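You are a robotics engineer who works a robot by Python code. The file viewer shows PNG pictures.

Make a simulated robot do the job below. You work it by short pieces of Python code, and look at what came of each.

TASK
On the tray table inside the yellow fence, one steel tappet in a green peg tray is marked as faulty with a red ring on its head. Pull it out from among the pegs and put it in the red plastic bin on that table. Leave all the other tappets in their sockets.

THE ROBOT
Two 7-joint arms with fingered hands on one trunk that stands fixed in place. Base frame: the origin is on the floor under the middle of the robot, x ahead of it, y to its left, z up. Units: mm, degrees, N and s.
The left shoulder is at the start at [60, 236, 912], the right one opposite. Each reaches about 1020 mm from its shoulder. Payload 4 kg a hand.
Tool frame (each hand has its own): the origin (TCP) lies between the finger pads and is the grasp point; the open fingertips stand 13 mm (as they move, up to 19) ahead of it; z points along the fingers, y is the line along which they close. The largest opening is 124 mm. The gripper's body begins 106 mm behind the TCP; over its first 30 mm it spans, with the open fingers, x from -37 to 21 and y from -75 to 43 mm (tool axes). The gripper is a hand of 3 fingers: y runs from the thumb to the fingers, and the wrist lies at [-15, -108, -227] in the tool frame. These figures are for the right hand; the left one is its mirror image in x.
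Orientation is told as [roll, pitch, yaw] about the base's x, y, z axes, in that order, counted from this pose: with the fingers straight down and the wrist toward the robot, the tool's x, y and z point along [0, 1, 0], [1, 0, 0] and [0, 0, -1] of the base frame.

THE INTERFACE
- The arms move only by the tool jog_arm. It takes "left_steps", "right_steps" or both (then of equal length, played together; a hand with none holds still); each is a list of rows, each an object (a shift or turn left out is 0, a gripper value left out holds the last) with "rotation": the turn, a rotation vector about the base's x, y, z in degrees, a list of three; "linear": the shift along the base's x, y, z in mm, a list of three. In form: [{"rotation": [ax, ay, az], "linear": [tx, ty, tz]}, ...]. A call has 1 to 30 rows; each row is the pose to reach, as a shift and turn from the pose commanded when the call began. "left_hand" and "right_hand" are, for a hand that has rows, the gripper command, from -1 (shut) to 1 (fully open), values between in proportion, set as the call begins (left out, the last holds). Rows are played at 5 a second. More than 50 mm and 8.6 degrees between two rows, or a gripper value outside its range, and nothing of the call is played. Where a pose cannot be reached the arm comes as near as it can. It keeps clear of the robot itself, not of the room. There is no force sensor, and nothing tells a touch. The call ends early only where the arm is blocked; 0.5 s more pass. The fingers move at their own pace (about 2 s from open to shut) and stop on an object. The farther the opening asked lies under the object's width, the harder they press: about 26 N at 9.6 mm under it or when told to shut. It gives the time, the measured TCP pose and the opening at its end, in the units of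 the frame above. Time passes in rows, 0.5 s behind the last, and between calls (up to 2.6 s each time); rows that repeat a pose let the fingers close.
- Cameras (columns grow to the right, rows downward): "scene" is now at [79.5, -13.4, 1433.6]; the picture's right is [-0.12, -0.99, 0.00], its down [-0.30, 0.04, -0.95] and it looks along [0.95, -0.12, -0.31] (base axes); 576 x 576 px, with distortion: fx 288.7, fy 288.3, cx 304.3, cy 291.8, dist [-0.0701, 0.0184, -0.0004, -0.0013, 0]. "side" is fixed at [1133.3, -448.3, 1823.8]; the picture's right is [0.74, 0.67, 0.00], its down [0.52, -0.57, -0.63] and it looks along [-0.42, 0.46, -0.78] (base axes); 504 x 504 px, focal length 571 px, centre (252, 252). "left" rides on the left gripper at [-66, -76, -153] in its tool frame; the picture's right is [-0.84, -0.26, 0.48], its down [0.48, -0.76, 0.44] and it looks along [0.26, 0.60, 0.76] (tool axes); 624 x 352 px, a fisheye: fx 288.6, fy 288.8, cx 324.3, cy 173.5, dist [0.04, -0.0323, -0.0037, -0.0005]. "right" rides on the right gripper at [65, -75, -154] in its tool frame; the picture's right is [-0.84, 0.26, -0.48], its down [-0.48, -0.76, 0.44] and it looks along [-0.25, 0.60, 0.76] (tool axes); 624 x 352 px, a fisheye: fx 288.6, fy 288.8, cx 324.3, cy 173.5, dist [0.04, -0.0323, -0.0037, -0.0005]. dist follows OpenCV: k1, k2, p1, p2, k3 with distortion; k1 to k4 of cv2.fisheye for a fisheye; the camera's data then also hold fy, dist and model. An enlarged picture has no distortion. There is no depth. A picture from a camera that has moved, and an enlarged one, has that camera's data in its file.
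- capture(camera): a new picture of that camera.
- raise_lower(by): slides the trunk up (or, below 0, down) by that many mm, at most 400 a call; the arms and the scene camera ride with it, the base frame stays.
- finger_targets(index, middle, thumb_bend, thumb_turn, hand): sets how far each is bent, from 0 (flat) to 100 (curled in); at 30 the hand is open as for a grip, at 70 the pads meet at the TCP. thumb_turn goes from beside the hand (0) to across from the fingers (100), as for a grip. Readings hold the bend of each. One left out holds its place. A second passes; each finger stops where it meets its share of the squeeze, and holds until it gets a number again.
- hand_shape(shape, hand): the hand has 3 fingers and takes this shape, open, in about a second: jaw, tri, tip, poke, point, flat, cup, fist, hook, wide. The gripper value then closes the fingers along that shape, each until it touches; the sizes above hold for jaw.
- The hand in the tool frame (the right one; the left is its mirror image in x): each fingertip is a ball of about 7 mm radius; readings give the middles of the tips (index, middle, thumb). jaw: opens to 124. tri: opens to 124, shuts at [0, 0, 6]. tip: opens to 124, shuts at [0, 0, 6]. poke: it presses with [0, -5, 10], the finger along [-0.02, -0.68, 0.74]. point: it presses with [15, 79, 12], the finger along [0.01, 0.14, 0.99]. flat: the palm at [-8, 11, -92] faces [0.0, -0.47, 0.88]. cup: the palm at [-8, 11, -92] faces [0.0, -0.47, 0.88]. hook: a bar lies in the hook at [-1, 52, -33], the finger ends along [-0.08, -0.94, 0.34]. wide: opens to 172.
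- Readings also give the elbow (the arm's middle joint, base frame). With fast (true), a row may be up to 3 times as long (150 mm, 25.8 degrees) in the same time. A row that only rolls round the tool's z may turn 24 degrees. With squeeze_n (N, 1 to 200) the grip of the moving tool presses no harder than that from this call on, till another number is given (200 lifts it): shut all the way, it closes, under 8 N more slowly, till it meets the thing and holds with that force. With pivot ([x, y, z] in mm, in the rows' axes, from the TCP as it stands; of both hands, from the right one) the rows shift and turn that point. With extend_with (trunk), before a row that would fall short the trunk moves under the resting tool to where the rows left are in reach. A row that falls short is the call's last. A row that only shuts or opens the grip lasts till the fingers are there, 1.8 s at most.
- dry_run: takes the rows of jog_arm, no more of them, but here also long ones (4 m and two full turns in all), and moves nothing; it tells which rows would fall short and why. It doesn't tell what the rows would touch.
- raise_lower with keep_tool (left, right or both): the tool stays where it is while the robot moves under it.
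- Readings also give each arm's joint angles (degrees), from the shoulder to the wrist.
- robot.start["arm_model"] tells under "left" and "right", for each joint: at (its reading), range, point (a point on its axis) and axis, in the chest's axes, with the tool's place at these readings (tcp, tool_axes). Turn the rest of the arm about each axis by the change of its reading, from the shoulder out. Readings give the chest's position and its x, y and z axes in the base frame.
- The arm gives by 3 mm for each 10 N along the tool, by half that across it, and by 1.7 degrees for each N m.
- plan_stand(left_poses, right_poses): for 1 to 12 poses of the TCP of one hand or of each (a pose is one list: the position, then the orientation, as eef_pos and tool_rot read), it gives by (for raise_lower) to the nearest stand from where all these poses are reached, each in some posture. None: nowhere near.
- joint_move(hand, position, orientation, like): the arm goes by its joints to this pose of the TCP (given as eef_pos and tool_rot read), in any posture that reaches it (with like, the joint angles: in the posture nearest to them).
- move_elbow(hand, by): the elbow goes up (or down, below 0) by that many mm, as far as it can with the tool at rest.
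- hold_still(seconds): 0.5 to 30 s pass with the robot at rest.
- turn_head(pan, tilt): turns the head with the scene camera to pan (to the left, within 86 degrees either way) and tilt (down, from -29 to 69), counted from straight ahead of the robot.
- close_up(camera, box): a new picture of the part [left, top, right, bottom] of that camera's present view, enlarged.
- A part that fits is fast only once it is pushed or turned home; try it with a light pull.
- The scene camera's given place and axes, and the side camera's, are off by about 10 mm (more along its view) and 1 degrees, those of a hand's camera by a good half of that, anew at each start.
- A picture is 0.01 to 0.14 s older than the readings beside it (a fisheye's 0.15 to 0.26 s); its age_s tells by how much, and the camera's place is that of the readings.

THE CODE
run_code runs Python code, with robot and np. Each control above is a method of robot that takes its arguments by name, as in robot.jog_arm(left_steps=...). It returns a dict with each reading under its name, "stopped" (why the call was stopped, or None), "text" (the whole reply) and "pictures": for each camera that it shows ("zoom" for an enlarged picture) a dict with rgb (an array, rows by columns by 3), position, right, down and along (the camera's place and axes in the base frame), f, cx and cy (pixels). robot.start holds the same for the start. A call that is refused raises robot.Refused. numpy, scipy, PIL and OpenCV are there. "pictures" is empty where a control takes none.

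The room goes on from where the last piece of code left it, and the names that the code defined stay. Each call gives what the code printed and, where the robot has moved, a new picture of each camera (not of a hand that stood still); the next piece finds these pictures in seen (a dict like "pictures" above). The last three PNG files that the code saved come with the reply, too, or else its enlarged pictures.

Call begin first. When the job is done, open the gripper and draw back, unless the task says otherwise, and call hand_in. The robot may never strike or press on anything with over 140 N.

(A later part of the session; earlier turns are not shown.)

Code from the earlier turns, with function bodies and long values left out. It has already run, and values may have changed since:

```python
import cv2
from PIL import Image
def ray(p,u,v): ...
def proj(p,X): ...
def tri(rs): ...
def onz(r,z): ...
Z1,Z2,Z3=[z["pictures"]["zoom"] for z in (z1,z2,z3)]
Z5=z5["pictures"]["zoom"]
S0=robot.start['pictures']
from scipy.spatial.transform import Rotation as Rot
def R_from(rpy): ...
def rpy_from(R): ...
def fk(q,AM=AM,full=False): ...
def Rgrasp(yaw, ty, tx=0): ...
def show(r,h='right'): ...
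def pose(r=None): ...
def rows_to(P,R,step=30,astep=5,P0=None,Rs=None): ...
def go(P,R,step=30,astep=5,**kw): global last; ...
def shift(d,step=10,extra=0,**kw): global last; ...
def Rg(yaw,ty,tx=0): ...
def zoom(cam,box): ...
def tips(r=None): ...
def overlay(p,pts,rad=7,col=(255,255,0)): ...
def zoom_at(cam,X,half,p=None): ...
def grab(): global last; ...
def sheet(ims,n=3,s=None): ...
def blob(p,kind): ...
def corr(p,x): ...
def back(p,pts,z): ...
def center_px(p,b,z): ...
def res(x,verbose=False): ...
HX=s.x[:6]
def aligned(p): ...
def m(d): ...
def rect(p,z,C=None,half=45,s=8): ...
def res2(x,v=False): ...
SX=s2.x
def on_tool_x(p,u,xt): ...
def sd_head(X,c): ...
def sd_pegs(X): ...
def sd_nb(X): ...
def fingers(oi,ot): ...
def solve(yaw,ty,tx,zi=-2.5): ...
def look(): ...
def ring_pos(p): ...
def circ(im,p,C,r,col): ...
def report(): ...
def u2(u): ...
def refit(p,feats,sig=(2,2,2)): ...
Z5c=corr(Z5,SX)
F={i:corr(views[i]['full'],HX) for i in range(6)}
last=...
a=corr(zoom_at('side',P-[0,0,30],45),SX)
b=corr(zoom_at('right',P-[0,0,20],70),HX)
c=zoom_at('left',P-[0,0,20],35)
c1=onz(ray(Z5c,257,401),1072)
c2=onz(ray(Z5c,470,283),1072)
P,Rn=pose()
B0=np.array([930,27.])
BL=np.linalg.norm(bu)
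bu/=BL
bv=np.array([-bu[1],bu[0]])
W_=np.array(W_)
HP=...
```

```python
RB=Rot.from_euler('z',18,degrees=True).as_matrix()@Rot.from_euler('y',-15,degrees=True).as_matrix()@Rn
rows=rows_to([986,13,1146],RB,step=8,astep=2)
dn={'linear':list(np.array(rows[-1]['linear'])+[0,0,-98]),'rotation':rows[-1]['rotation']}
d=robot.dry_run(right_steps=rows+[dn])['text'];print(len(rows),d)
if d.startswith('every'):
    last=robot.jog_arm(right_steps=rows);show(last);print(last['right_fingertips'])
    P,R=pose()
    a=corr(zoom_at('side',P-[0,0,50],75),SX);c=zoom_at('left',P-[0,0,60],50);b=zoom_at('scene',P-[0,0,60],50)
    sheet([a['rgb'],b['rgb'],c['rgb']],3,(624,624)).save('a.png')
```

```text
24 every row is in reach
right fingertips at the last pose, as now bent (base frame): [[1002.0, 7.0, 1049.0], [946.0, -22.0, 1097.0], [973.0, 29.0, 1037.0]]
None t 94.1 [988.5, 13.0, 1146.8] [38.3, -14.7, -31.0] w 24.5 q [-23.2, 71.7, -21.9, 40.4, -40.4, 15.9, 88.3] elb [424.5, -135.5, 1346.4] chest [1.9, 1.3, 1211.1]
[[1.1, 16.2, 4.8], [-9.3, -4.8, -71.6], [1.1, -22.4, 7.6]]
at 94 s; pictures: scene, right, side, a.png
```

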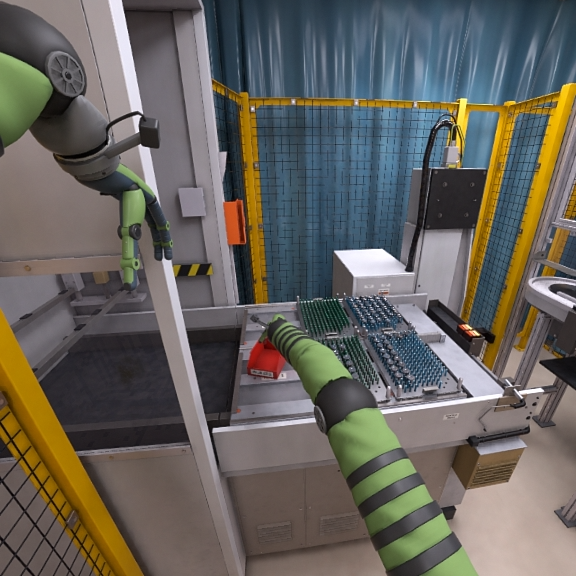

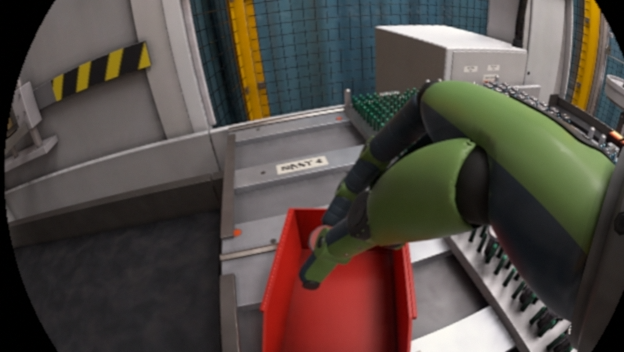

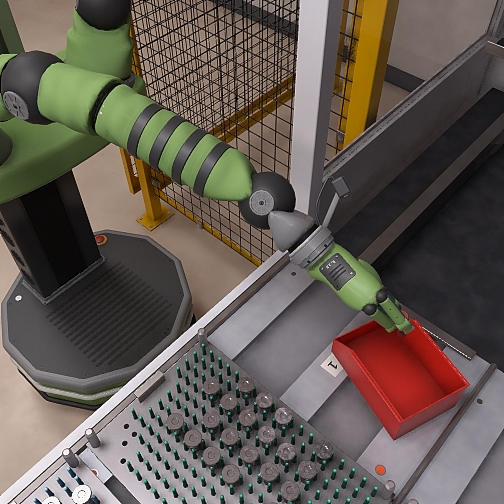

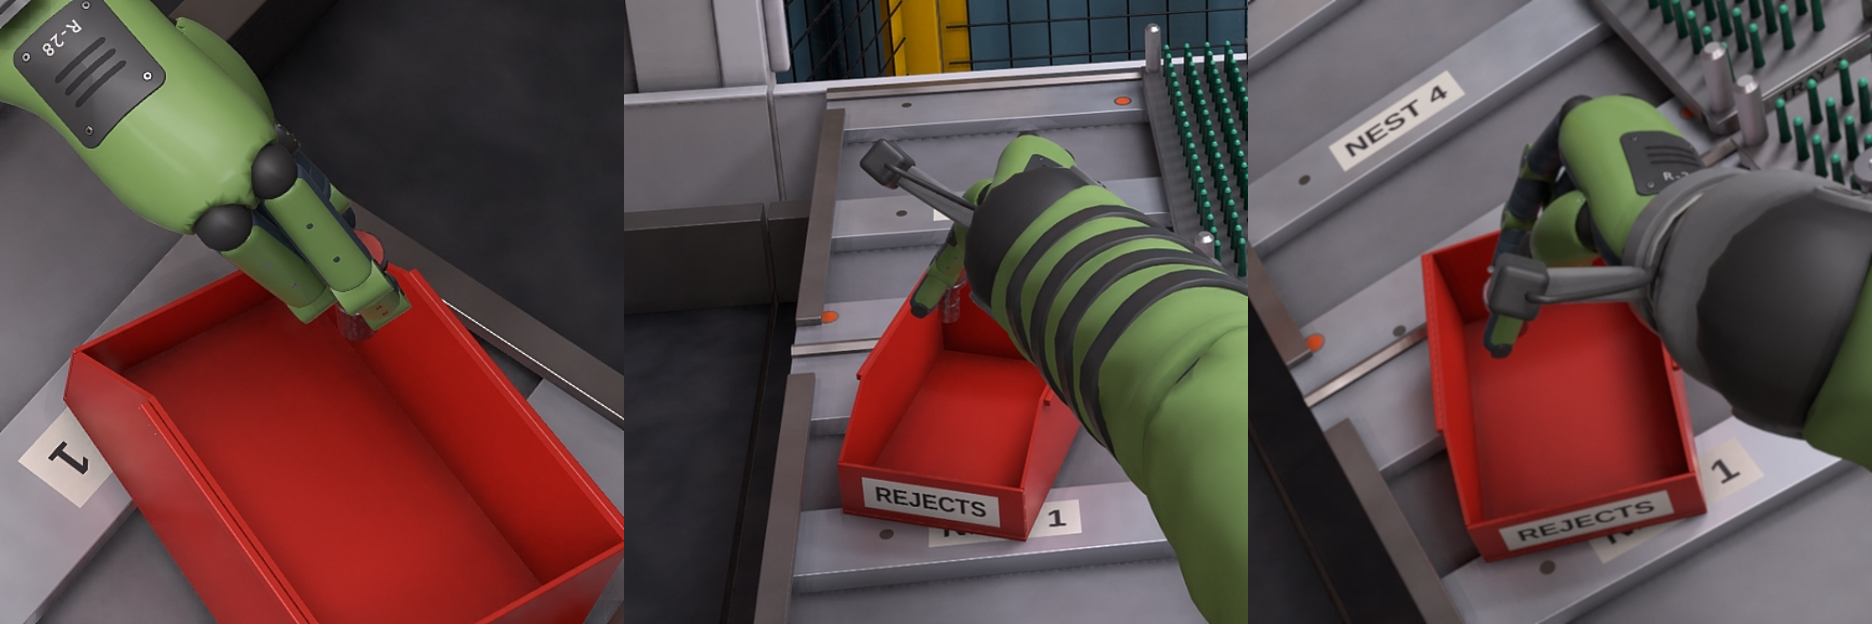

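```python
shift([0,0,-72],step=6,extra=1);print(last['right_fingertips'])
P,R=pose()
a=corr(zoom_at('side',P-[0,0,20],60),SX);b=corr(robot.capture(camera='right')['pictures']['right'],HX);c=zoom_at('scene',P-[0,0,20],40)
im=b['rgb'].copy()
top=np.array([w for w in W_ if w[2]>=1072 or (w[2]>=1050 and (w[:2]-B0)@bu<1)])
for u in proj(b,top): cv2.circle(im,(int(u[0]),int(u[1])),0,(0,255,255),-1)
Image.fromarray(im).resize((1248,704),Image.LANCZOS).save('b.png')
sheet([a['rgb'],c['rgb']],2,(800,800)).save('a.png')
```

```text
None t 96.8 [986.6, 14.2, 1074.9] [38.2, -14.7, -31.0] w 24.5 q [-24.7, 77.4, -31.2, 42.4, -39.4, 9.1, 96.9] elb [430.3, -115.2, 1311.8] chest [2.0, 1.4, 1211.1]
[[1.1, 16.2, 4.8], [-9.3, -4.8, -71.6], [1.1, -22.4, 7.6]]
at 97 s; pictures: scene, right, side, b.png, a.png
```

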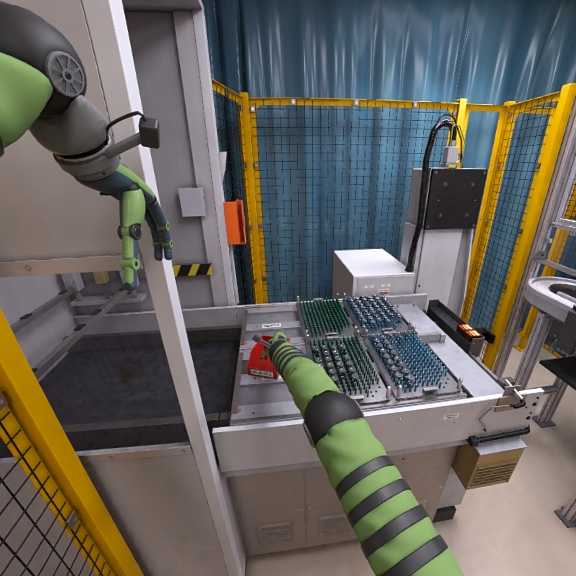

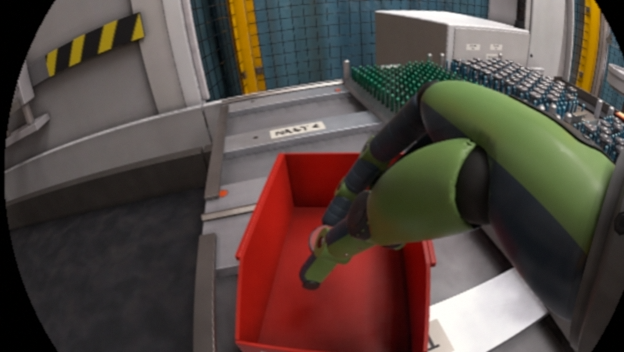

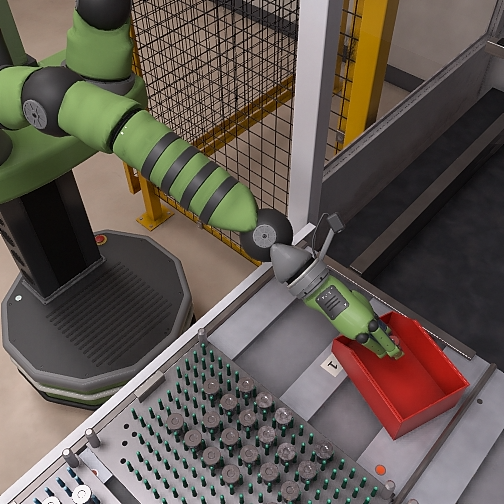

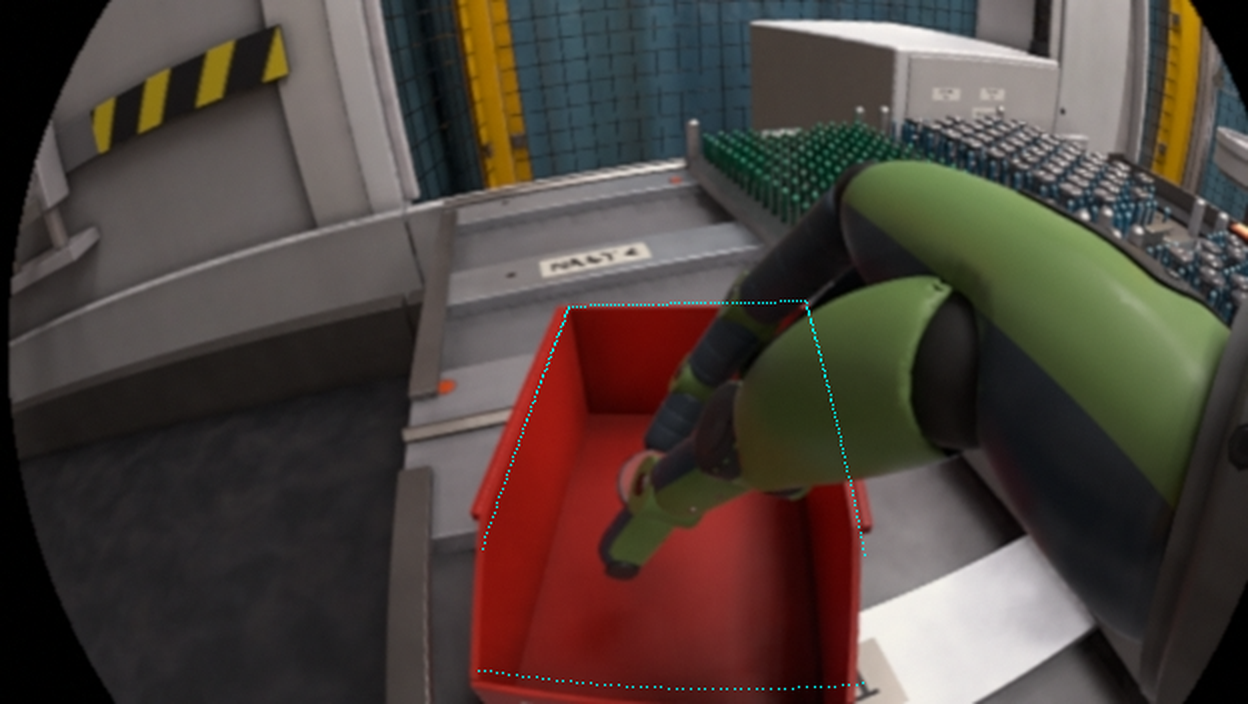

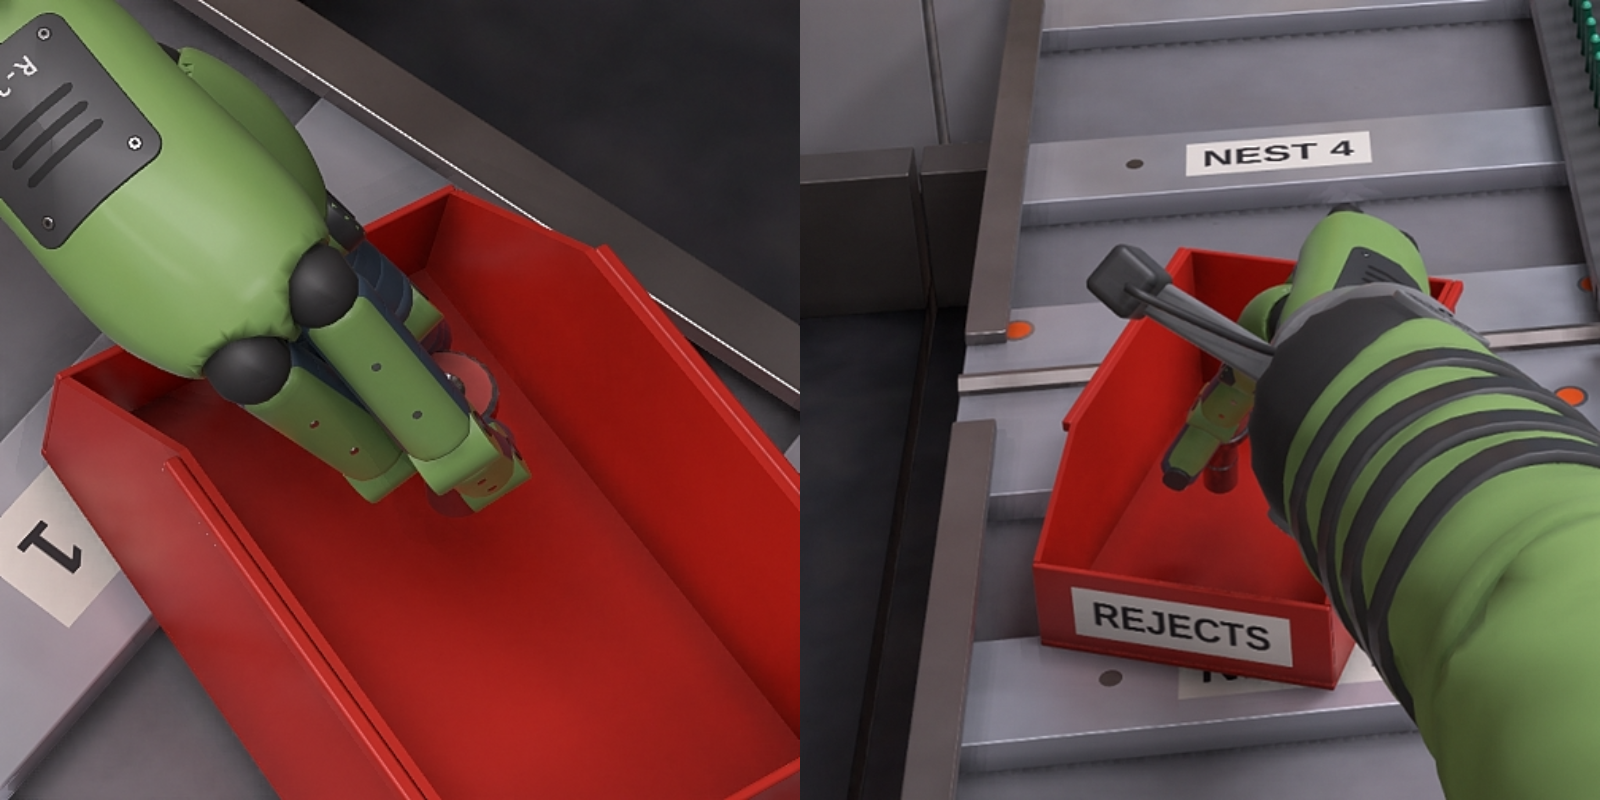

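```python
X,e=tri([ray(b,294,207),ray(Z5c,395,315)]);print('floor corner',X,e)
fz=float(np.clip(X[2],1005,1012))
dz=(fz+40.7+2)-1074.5;print(dz)
shift([0,0,dz],step=3,extra=2);print(last['right_fingertips'])
P,R=pose()
a=corr(zoom_at('side',P-[0,0,20],50),SX);c=zoom_at('scene',P-[0,0,20],30);l=zoom_at('left',P-[0,0,20],35)
sheet([a['rgb'],c['rgb'],l['rgb']],3,(624,624)).save('a.png')
```

```text
floor corner [1087.8   25.5 1018.5] [1.1, 1.1]
-19.799999999999955
None t 98.7 [988.4, 14.6, 1054.9] [38.3, -14.7, -31.0] w 24.5 q [-24.9, 79.5, -33.7, 42.0, -38.7, 7.6, 98.9] elb [431.1, -111.0, 1301.5] chest [2.0, 1.3, 1211.1]
[[1.1, 16.2, 4.8], [-9.3, -4.8, -71.6], [1.1, -22.4, 7.6]]
at 99 s; pictures: scene, right, side, a.png
```

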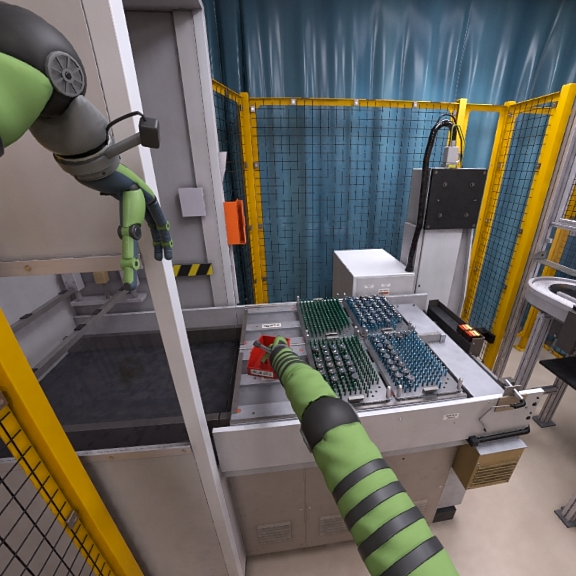

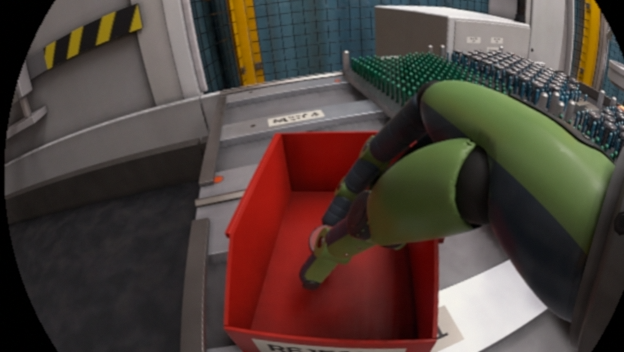

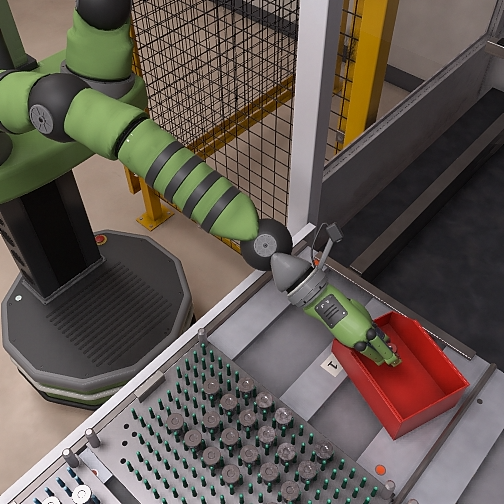

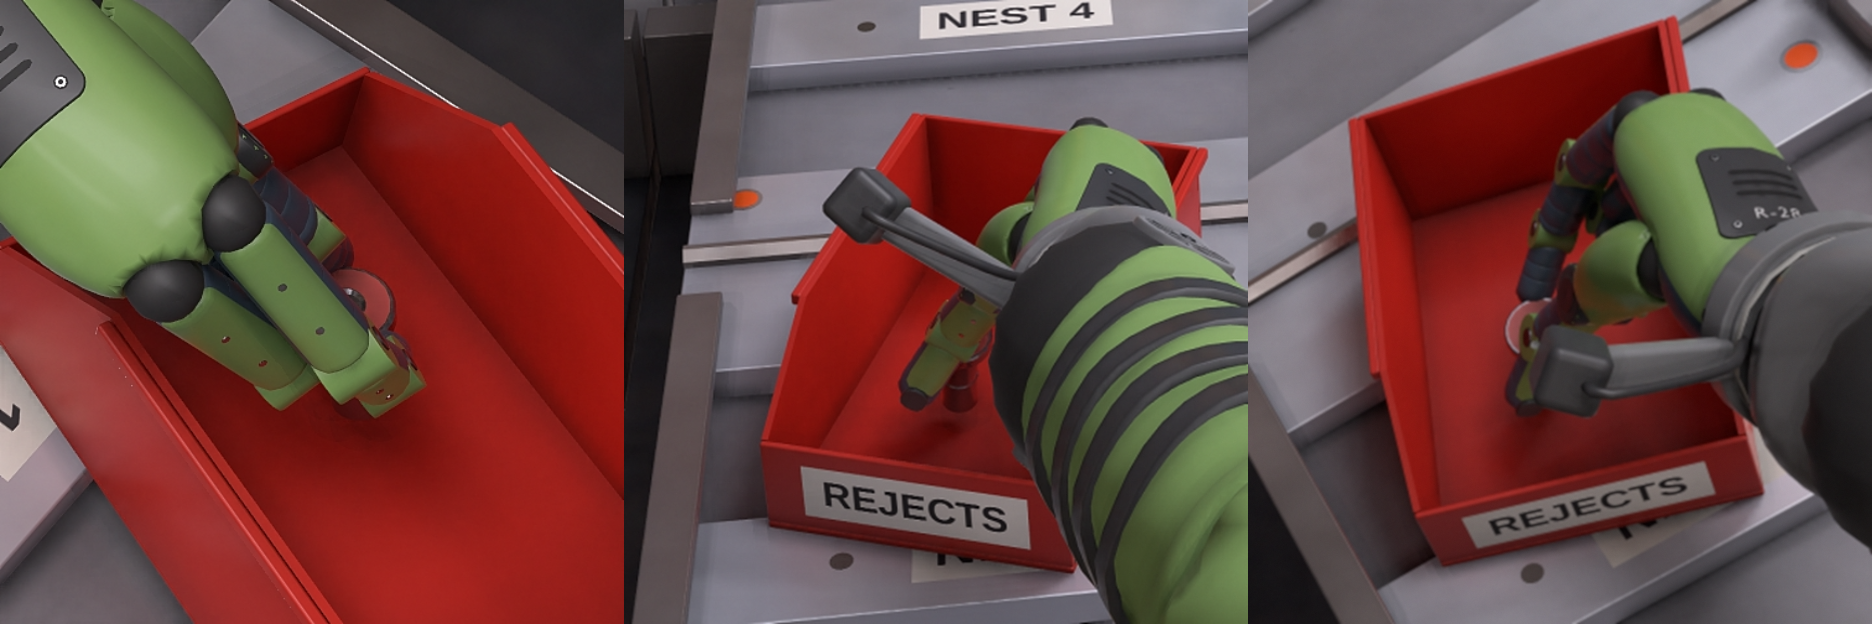

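```python
b2=corr(seen['right'],HX)
print(tri([ray(b,294,207),ray(b2,292,191),ray(F[3],100,176)]))
shift([0,0,-7],step=2,extra=2);print(last['right_fingertips'])
P,R=pose()
a=corr(zoom_at('side',P-[0,0,20],50),SX);c=zoom_at('scene',P-[0,0,20],30);l=zoom_at('right',P-[0,0,0],120)
sheet([a['rgb'],c['rgb'],l['rgb']],3,(624,624)).save('a.png')
```

```text
(array([1086.1,   25.2, 1019.6]), [1.4, 1.5, 2.3])
None t 100.1 [988.5, 14.3, 1046.2] [38.3, -14.7, -31.0] w 24.4 q [-24.9, 80.3, -34.6, 41.9, -38.4, 7.1, 99.6] elb [429.2, -108.4, 1294.9] chest [2.0, 1.3, 1211.1]
[[1.1, 16.2, 4.8], [-9.3, -4.8, -71.6], [1.1, -22.4, 7.6]]
at 100 s; pictures: scene, right, side, a.png
```

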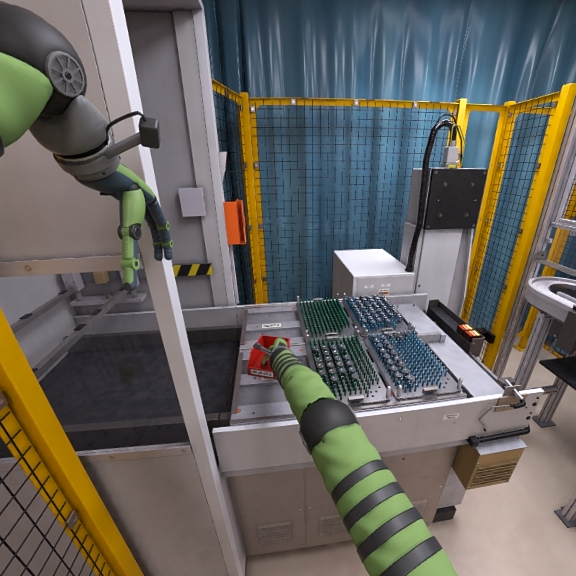

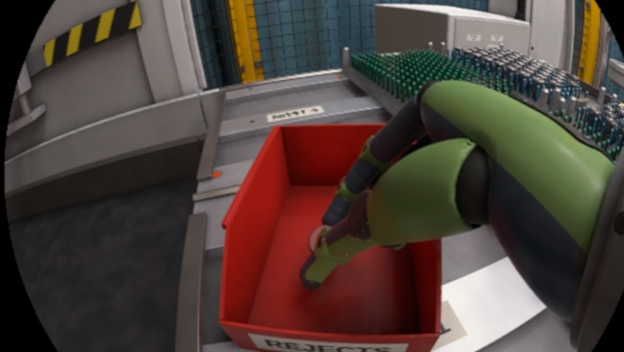

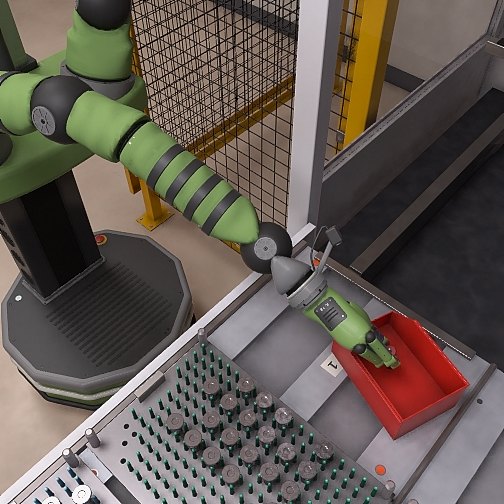

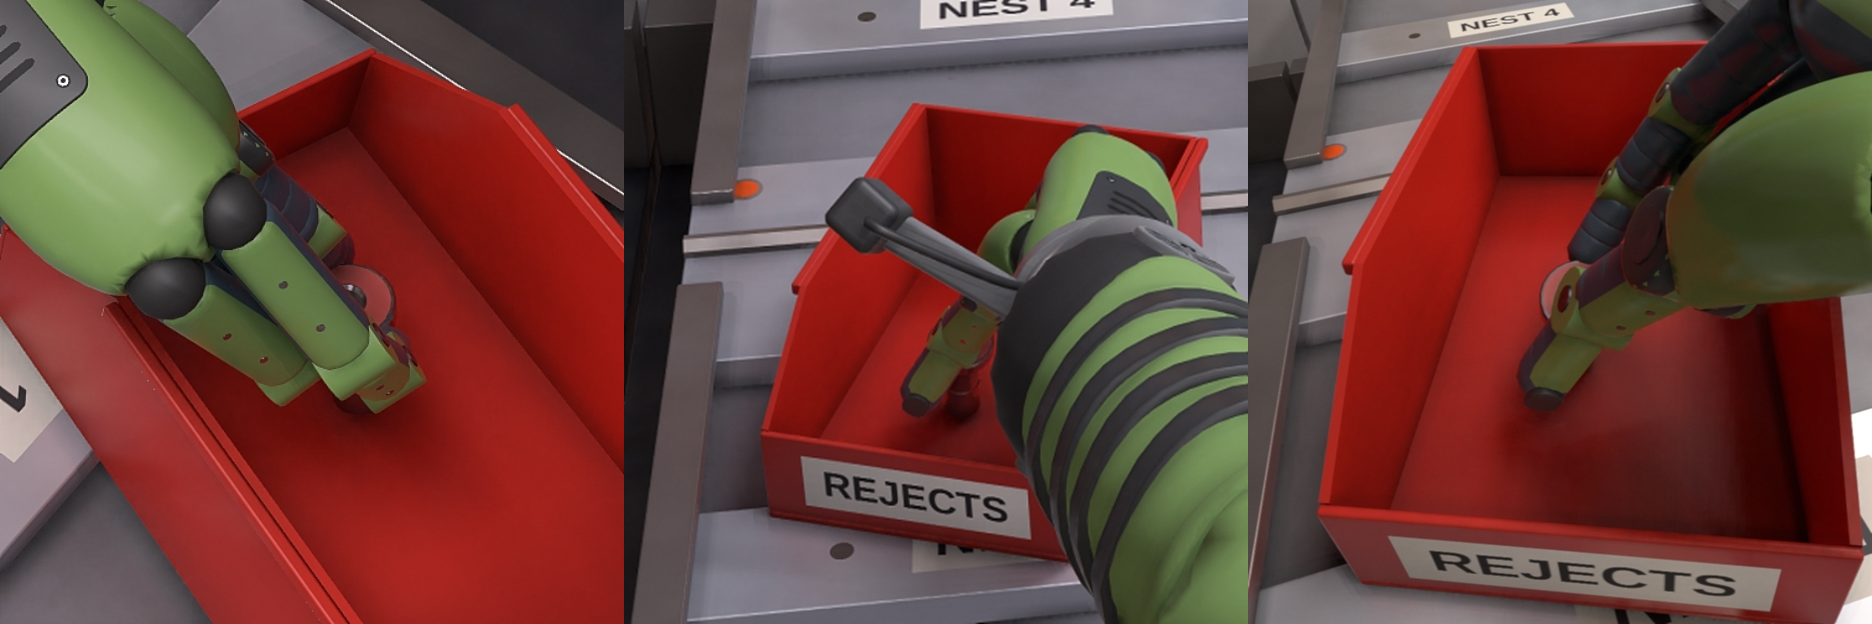

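```python
last=robot.jog_arm(right_steps=[{'linear':[0,0,0]}]*8,right_hand=-0.3);show(last);print(last['right_fingertips'])
P,R=pose()
a=corr(zoom_at('side',P-[0,0,20],50),SX);c=zoom_at('scene',P-[0,0,20],30);l=zoom_at('right',P-[0,0,0],120)
sheet([a['rgb'],c['rgb'],l['rgb']],3,(624,624)).save('a.png')
```

```text
None t 102.7 [988.4, 14.3, 1046.3] [38.3, -14.7, -31.0] w 45.1 q [-24.9, 80.3, -34.6, 41.9, -38.4, 7.1, 99.6] elb [427.2, -109.7, 1295.8] chest [1.9, 1.3, 1211.1]
[[0.0, 29.2, 5.5], [-9.2, -5.3, -60.9], [0.9, -30.2, 7.9]]
at 103 s; pictures: scene, right, side, a.png
```

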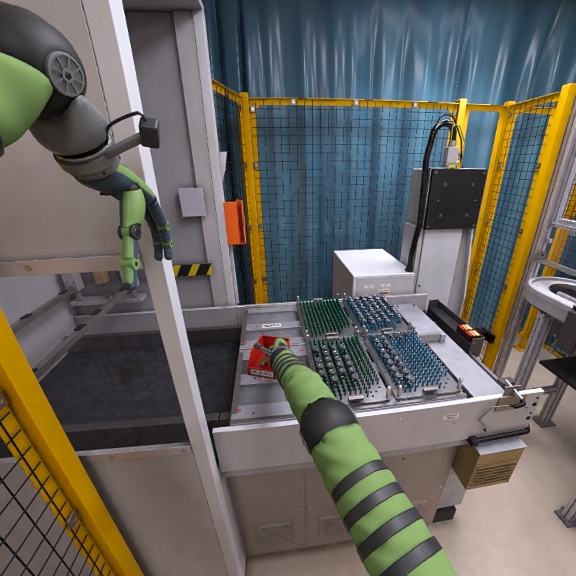

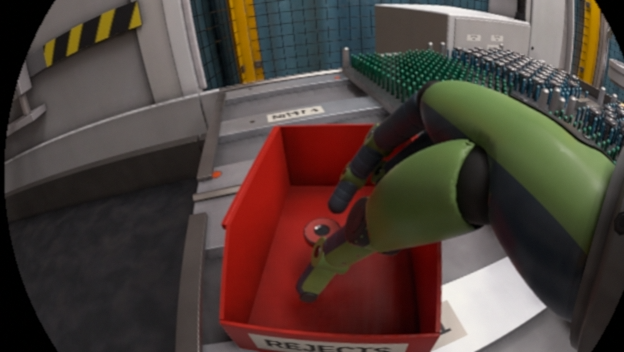

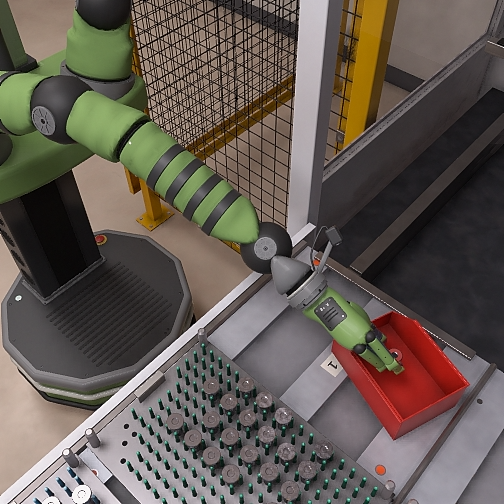

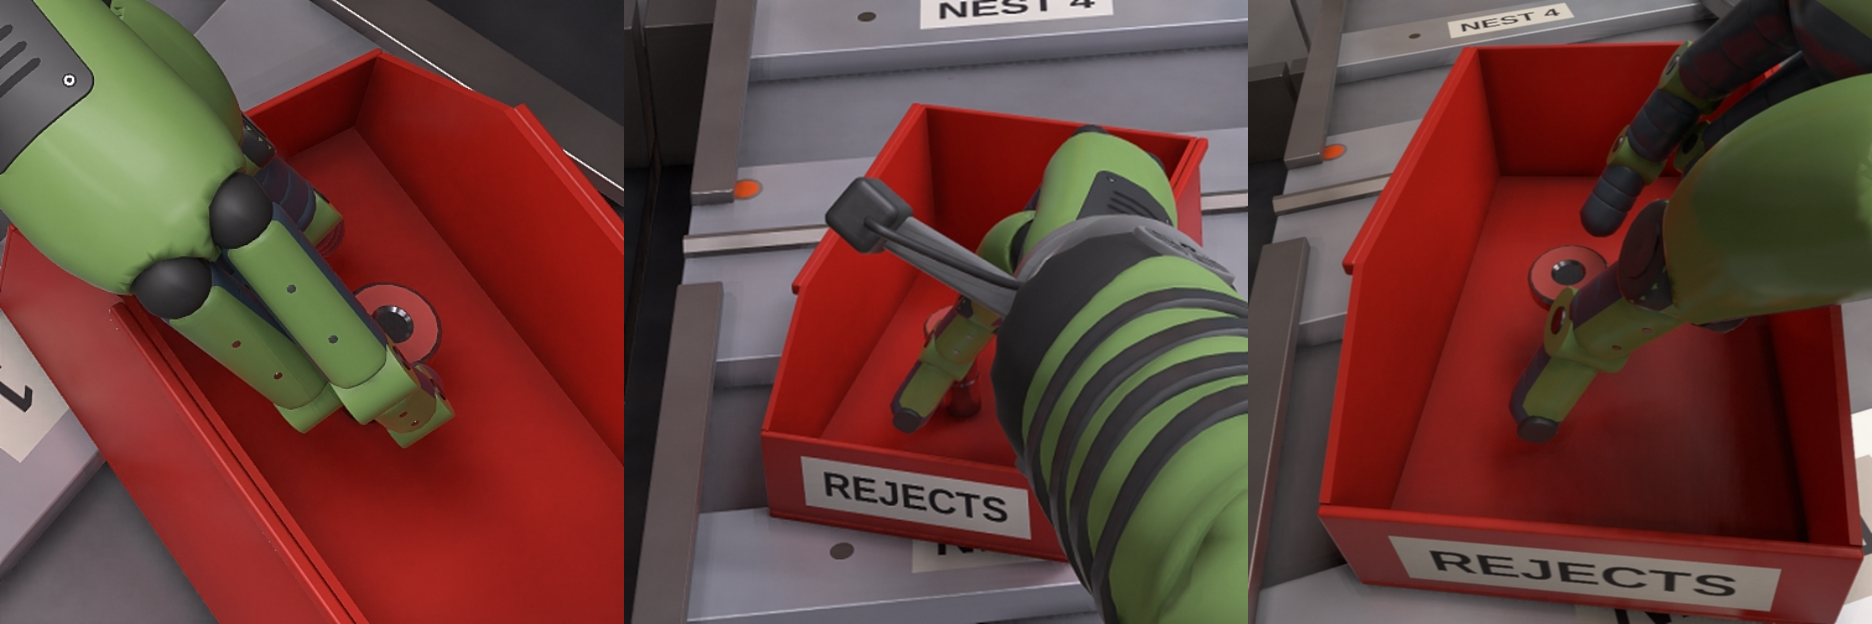

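```python
shift([0,0,24],step=4)
shift([-10,0,90],step=15)
P,R=pose()
rows=rows_to([720,-300,1330],Rg(-15,10,-10),step=25,astep=4)
d=robot.dry_run(right_steps=rows)['text'];print(d)
if d.startswith('every'):
    last=robot.jog_arm(right_steps=rows,right_hand=1,squeeze_n=200);show(last)
last=robot.hold_still(seconds=2)
z=zoom('side',[240,370,370,500]);zb=zoom('side',[320,295,480,455])
sheet([Z1['rgb'],z['rgb'],Z5['rgb'],zb['rgb']],2).save('a.png')
now=robot.capture(camera='side')['pictures']['side']['rgb']
sheet([S0['side']['rgb'],now,np.clip(3*np.abs(now.astype(int)-S0['side']['rgb']),0,255).astype(np.uint8)]).save('b.png')
Image.fromarray(zoom('scene',[290,285,460,425])['rgb']).save('c.png')
```

```text
None t 104.5 [987.6, 13.5, 1071.4] [38.2, -14.7, -31.0] w 45.1 q [-24.9, 77.8, -32.1, 42.4, -38.6, 8.7, 96.8] elb [427.0, -112.9, 1312.0] chest [1.9, 1.3, 1211.1]
None t 106.5 [976.9, 13.8, 1161.8] [38.2, -14.7, -31.0] w 45.1 q [-24.8, 68.5, -22.5, 45.0, -43.1, 15.2, 91.3] elb [414.0, -136.9, 1368.0] chest [1.9, 1.2, 1211.2]
every row is in reach
right fingertips at the last pose, as now bent (base frame): [[748.0, -308.0, 1330.0], [699.0, -315.0, 1386.0], [693.0, -290.0, 1317.0]]
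None t 110.7 [720.1, -300.0, 1329.1] [10.4, -9.8, -17.1] w 118.0 q [-8.1, 14.2, -4.7, 89.8, -38.3, 32.3, 39.4] elb [192.8, -349.8, 1569.6] chest [2.9, 0.4, 1211.2]
at 113 s; pictures: scene, right, side, a.png, b.png, c.png
```

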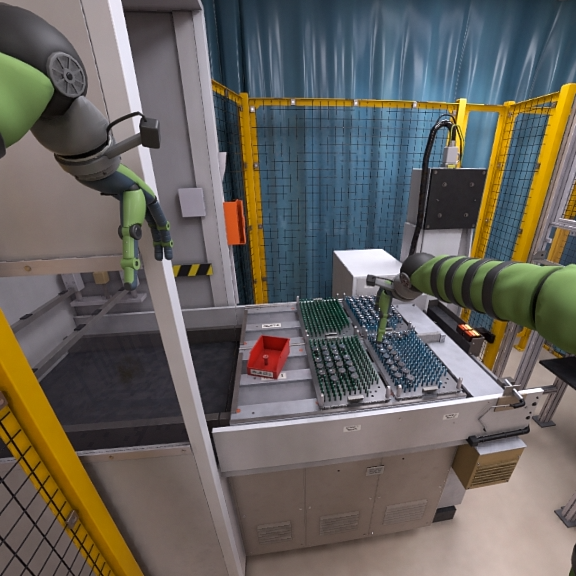

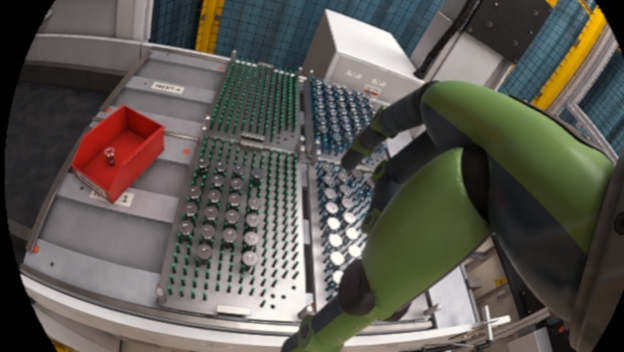

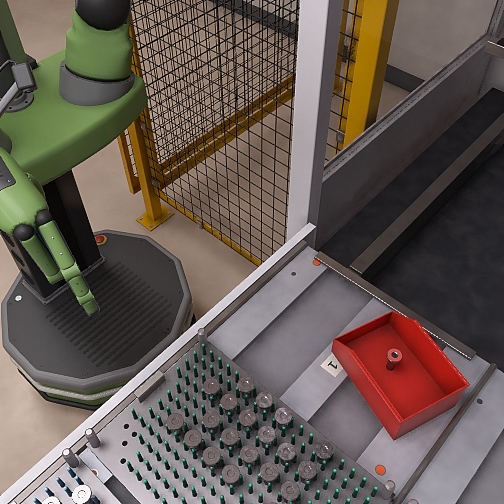

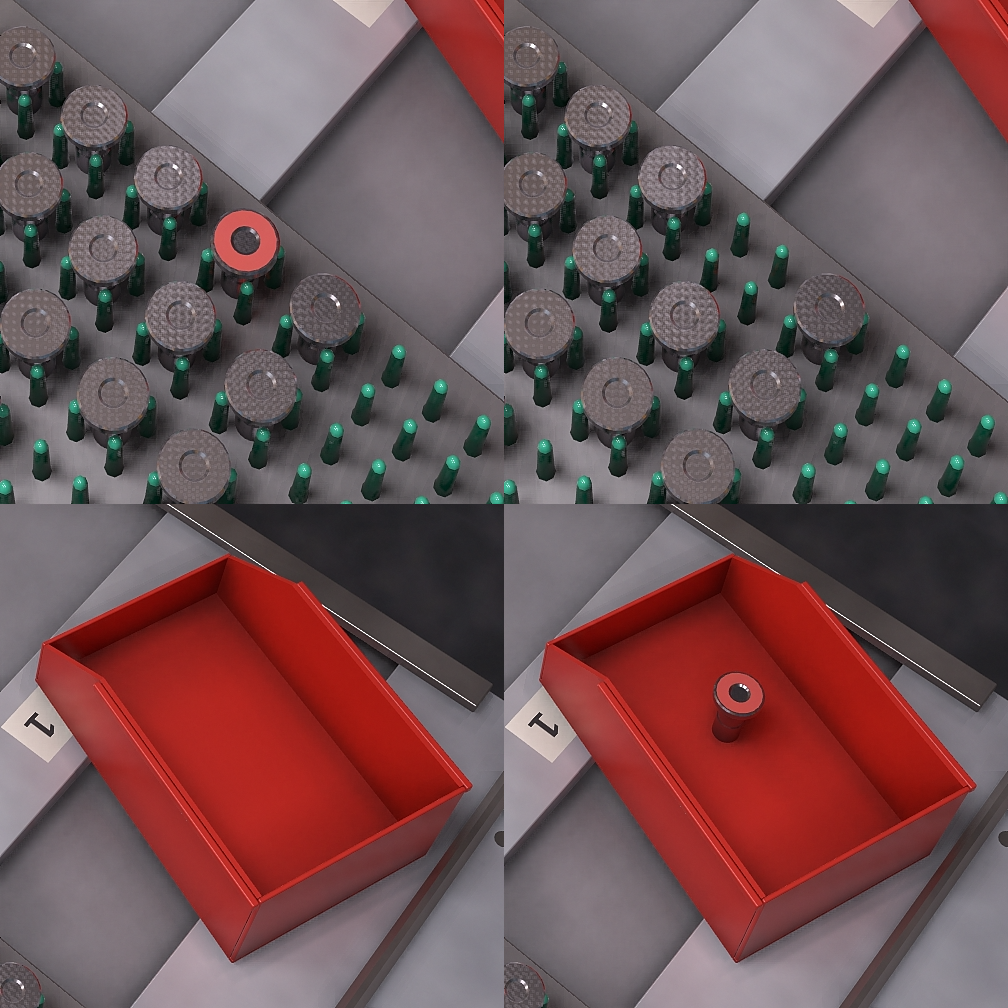

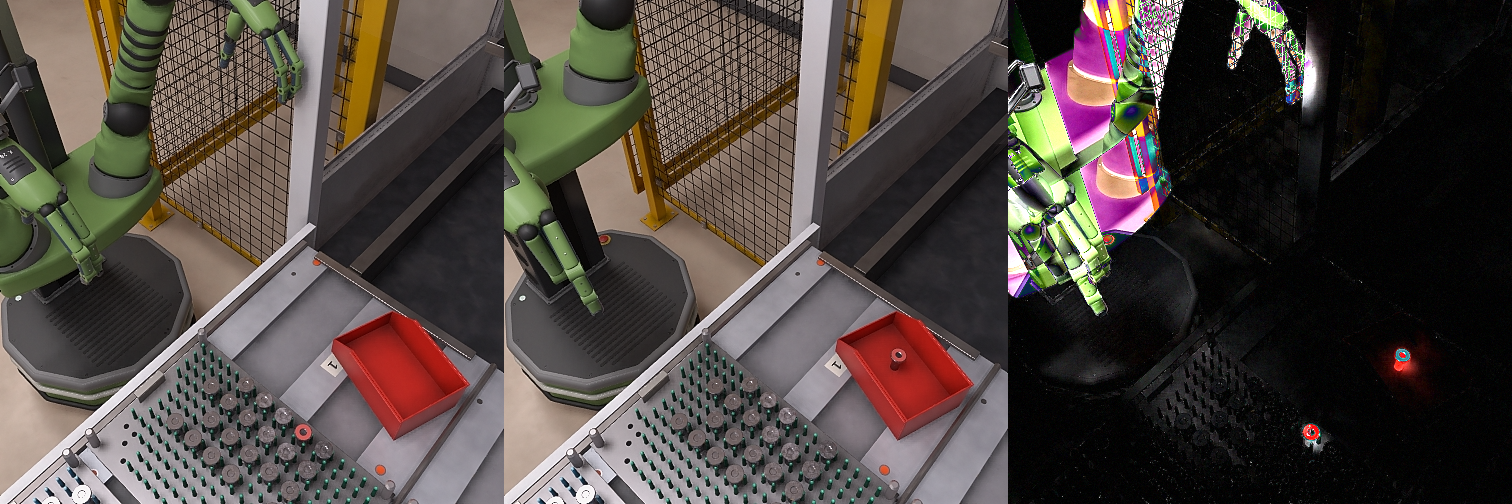

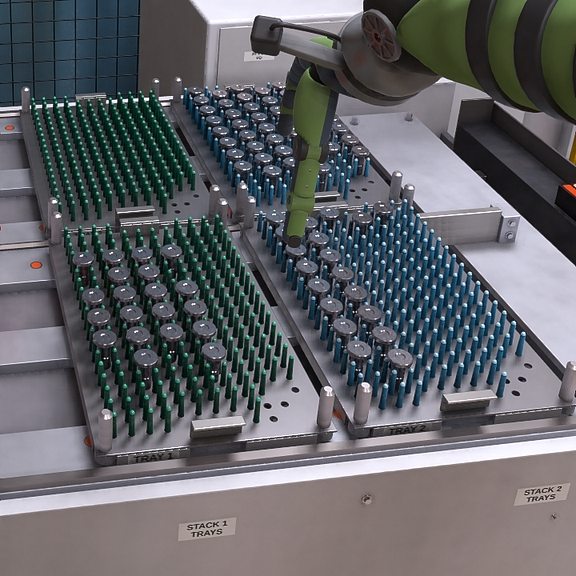

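Request:
hand_in()

```text
Handed in.
```

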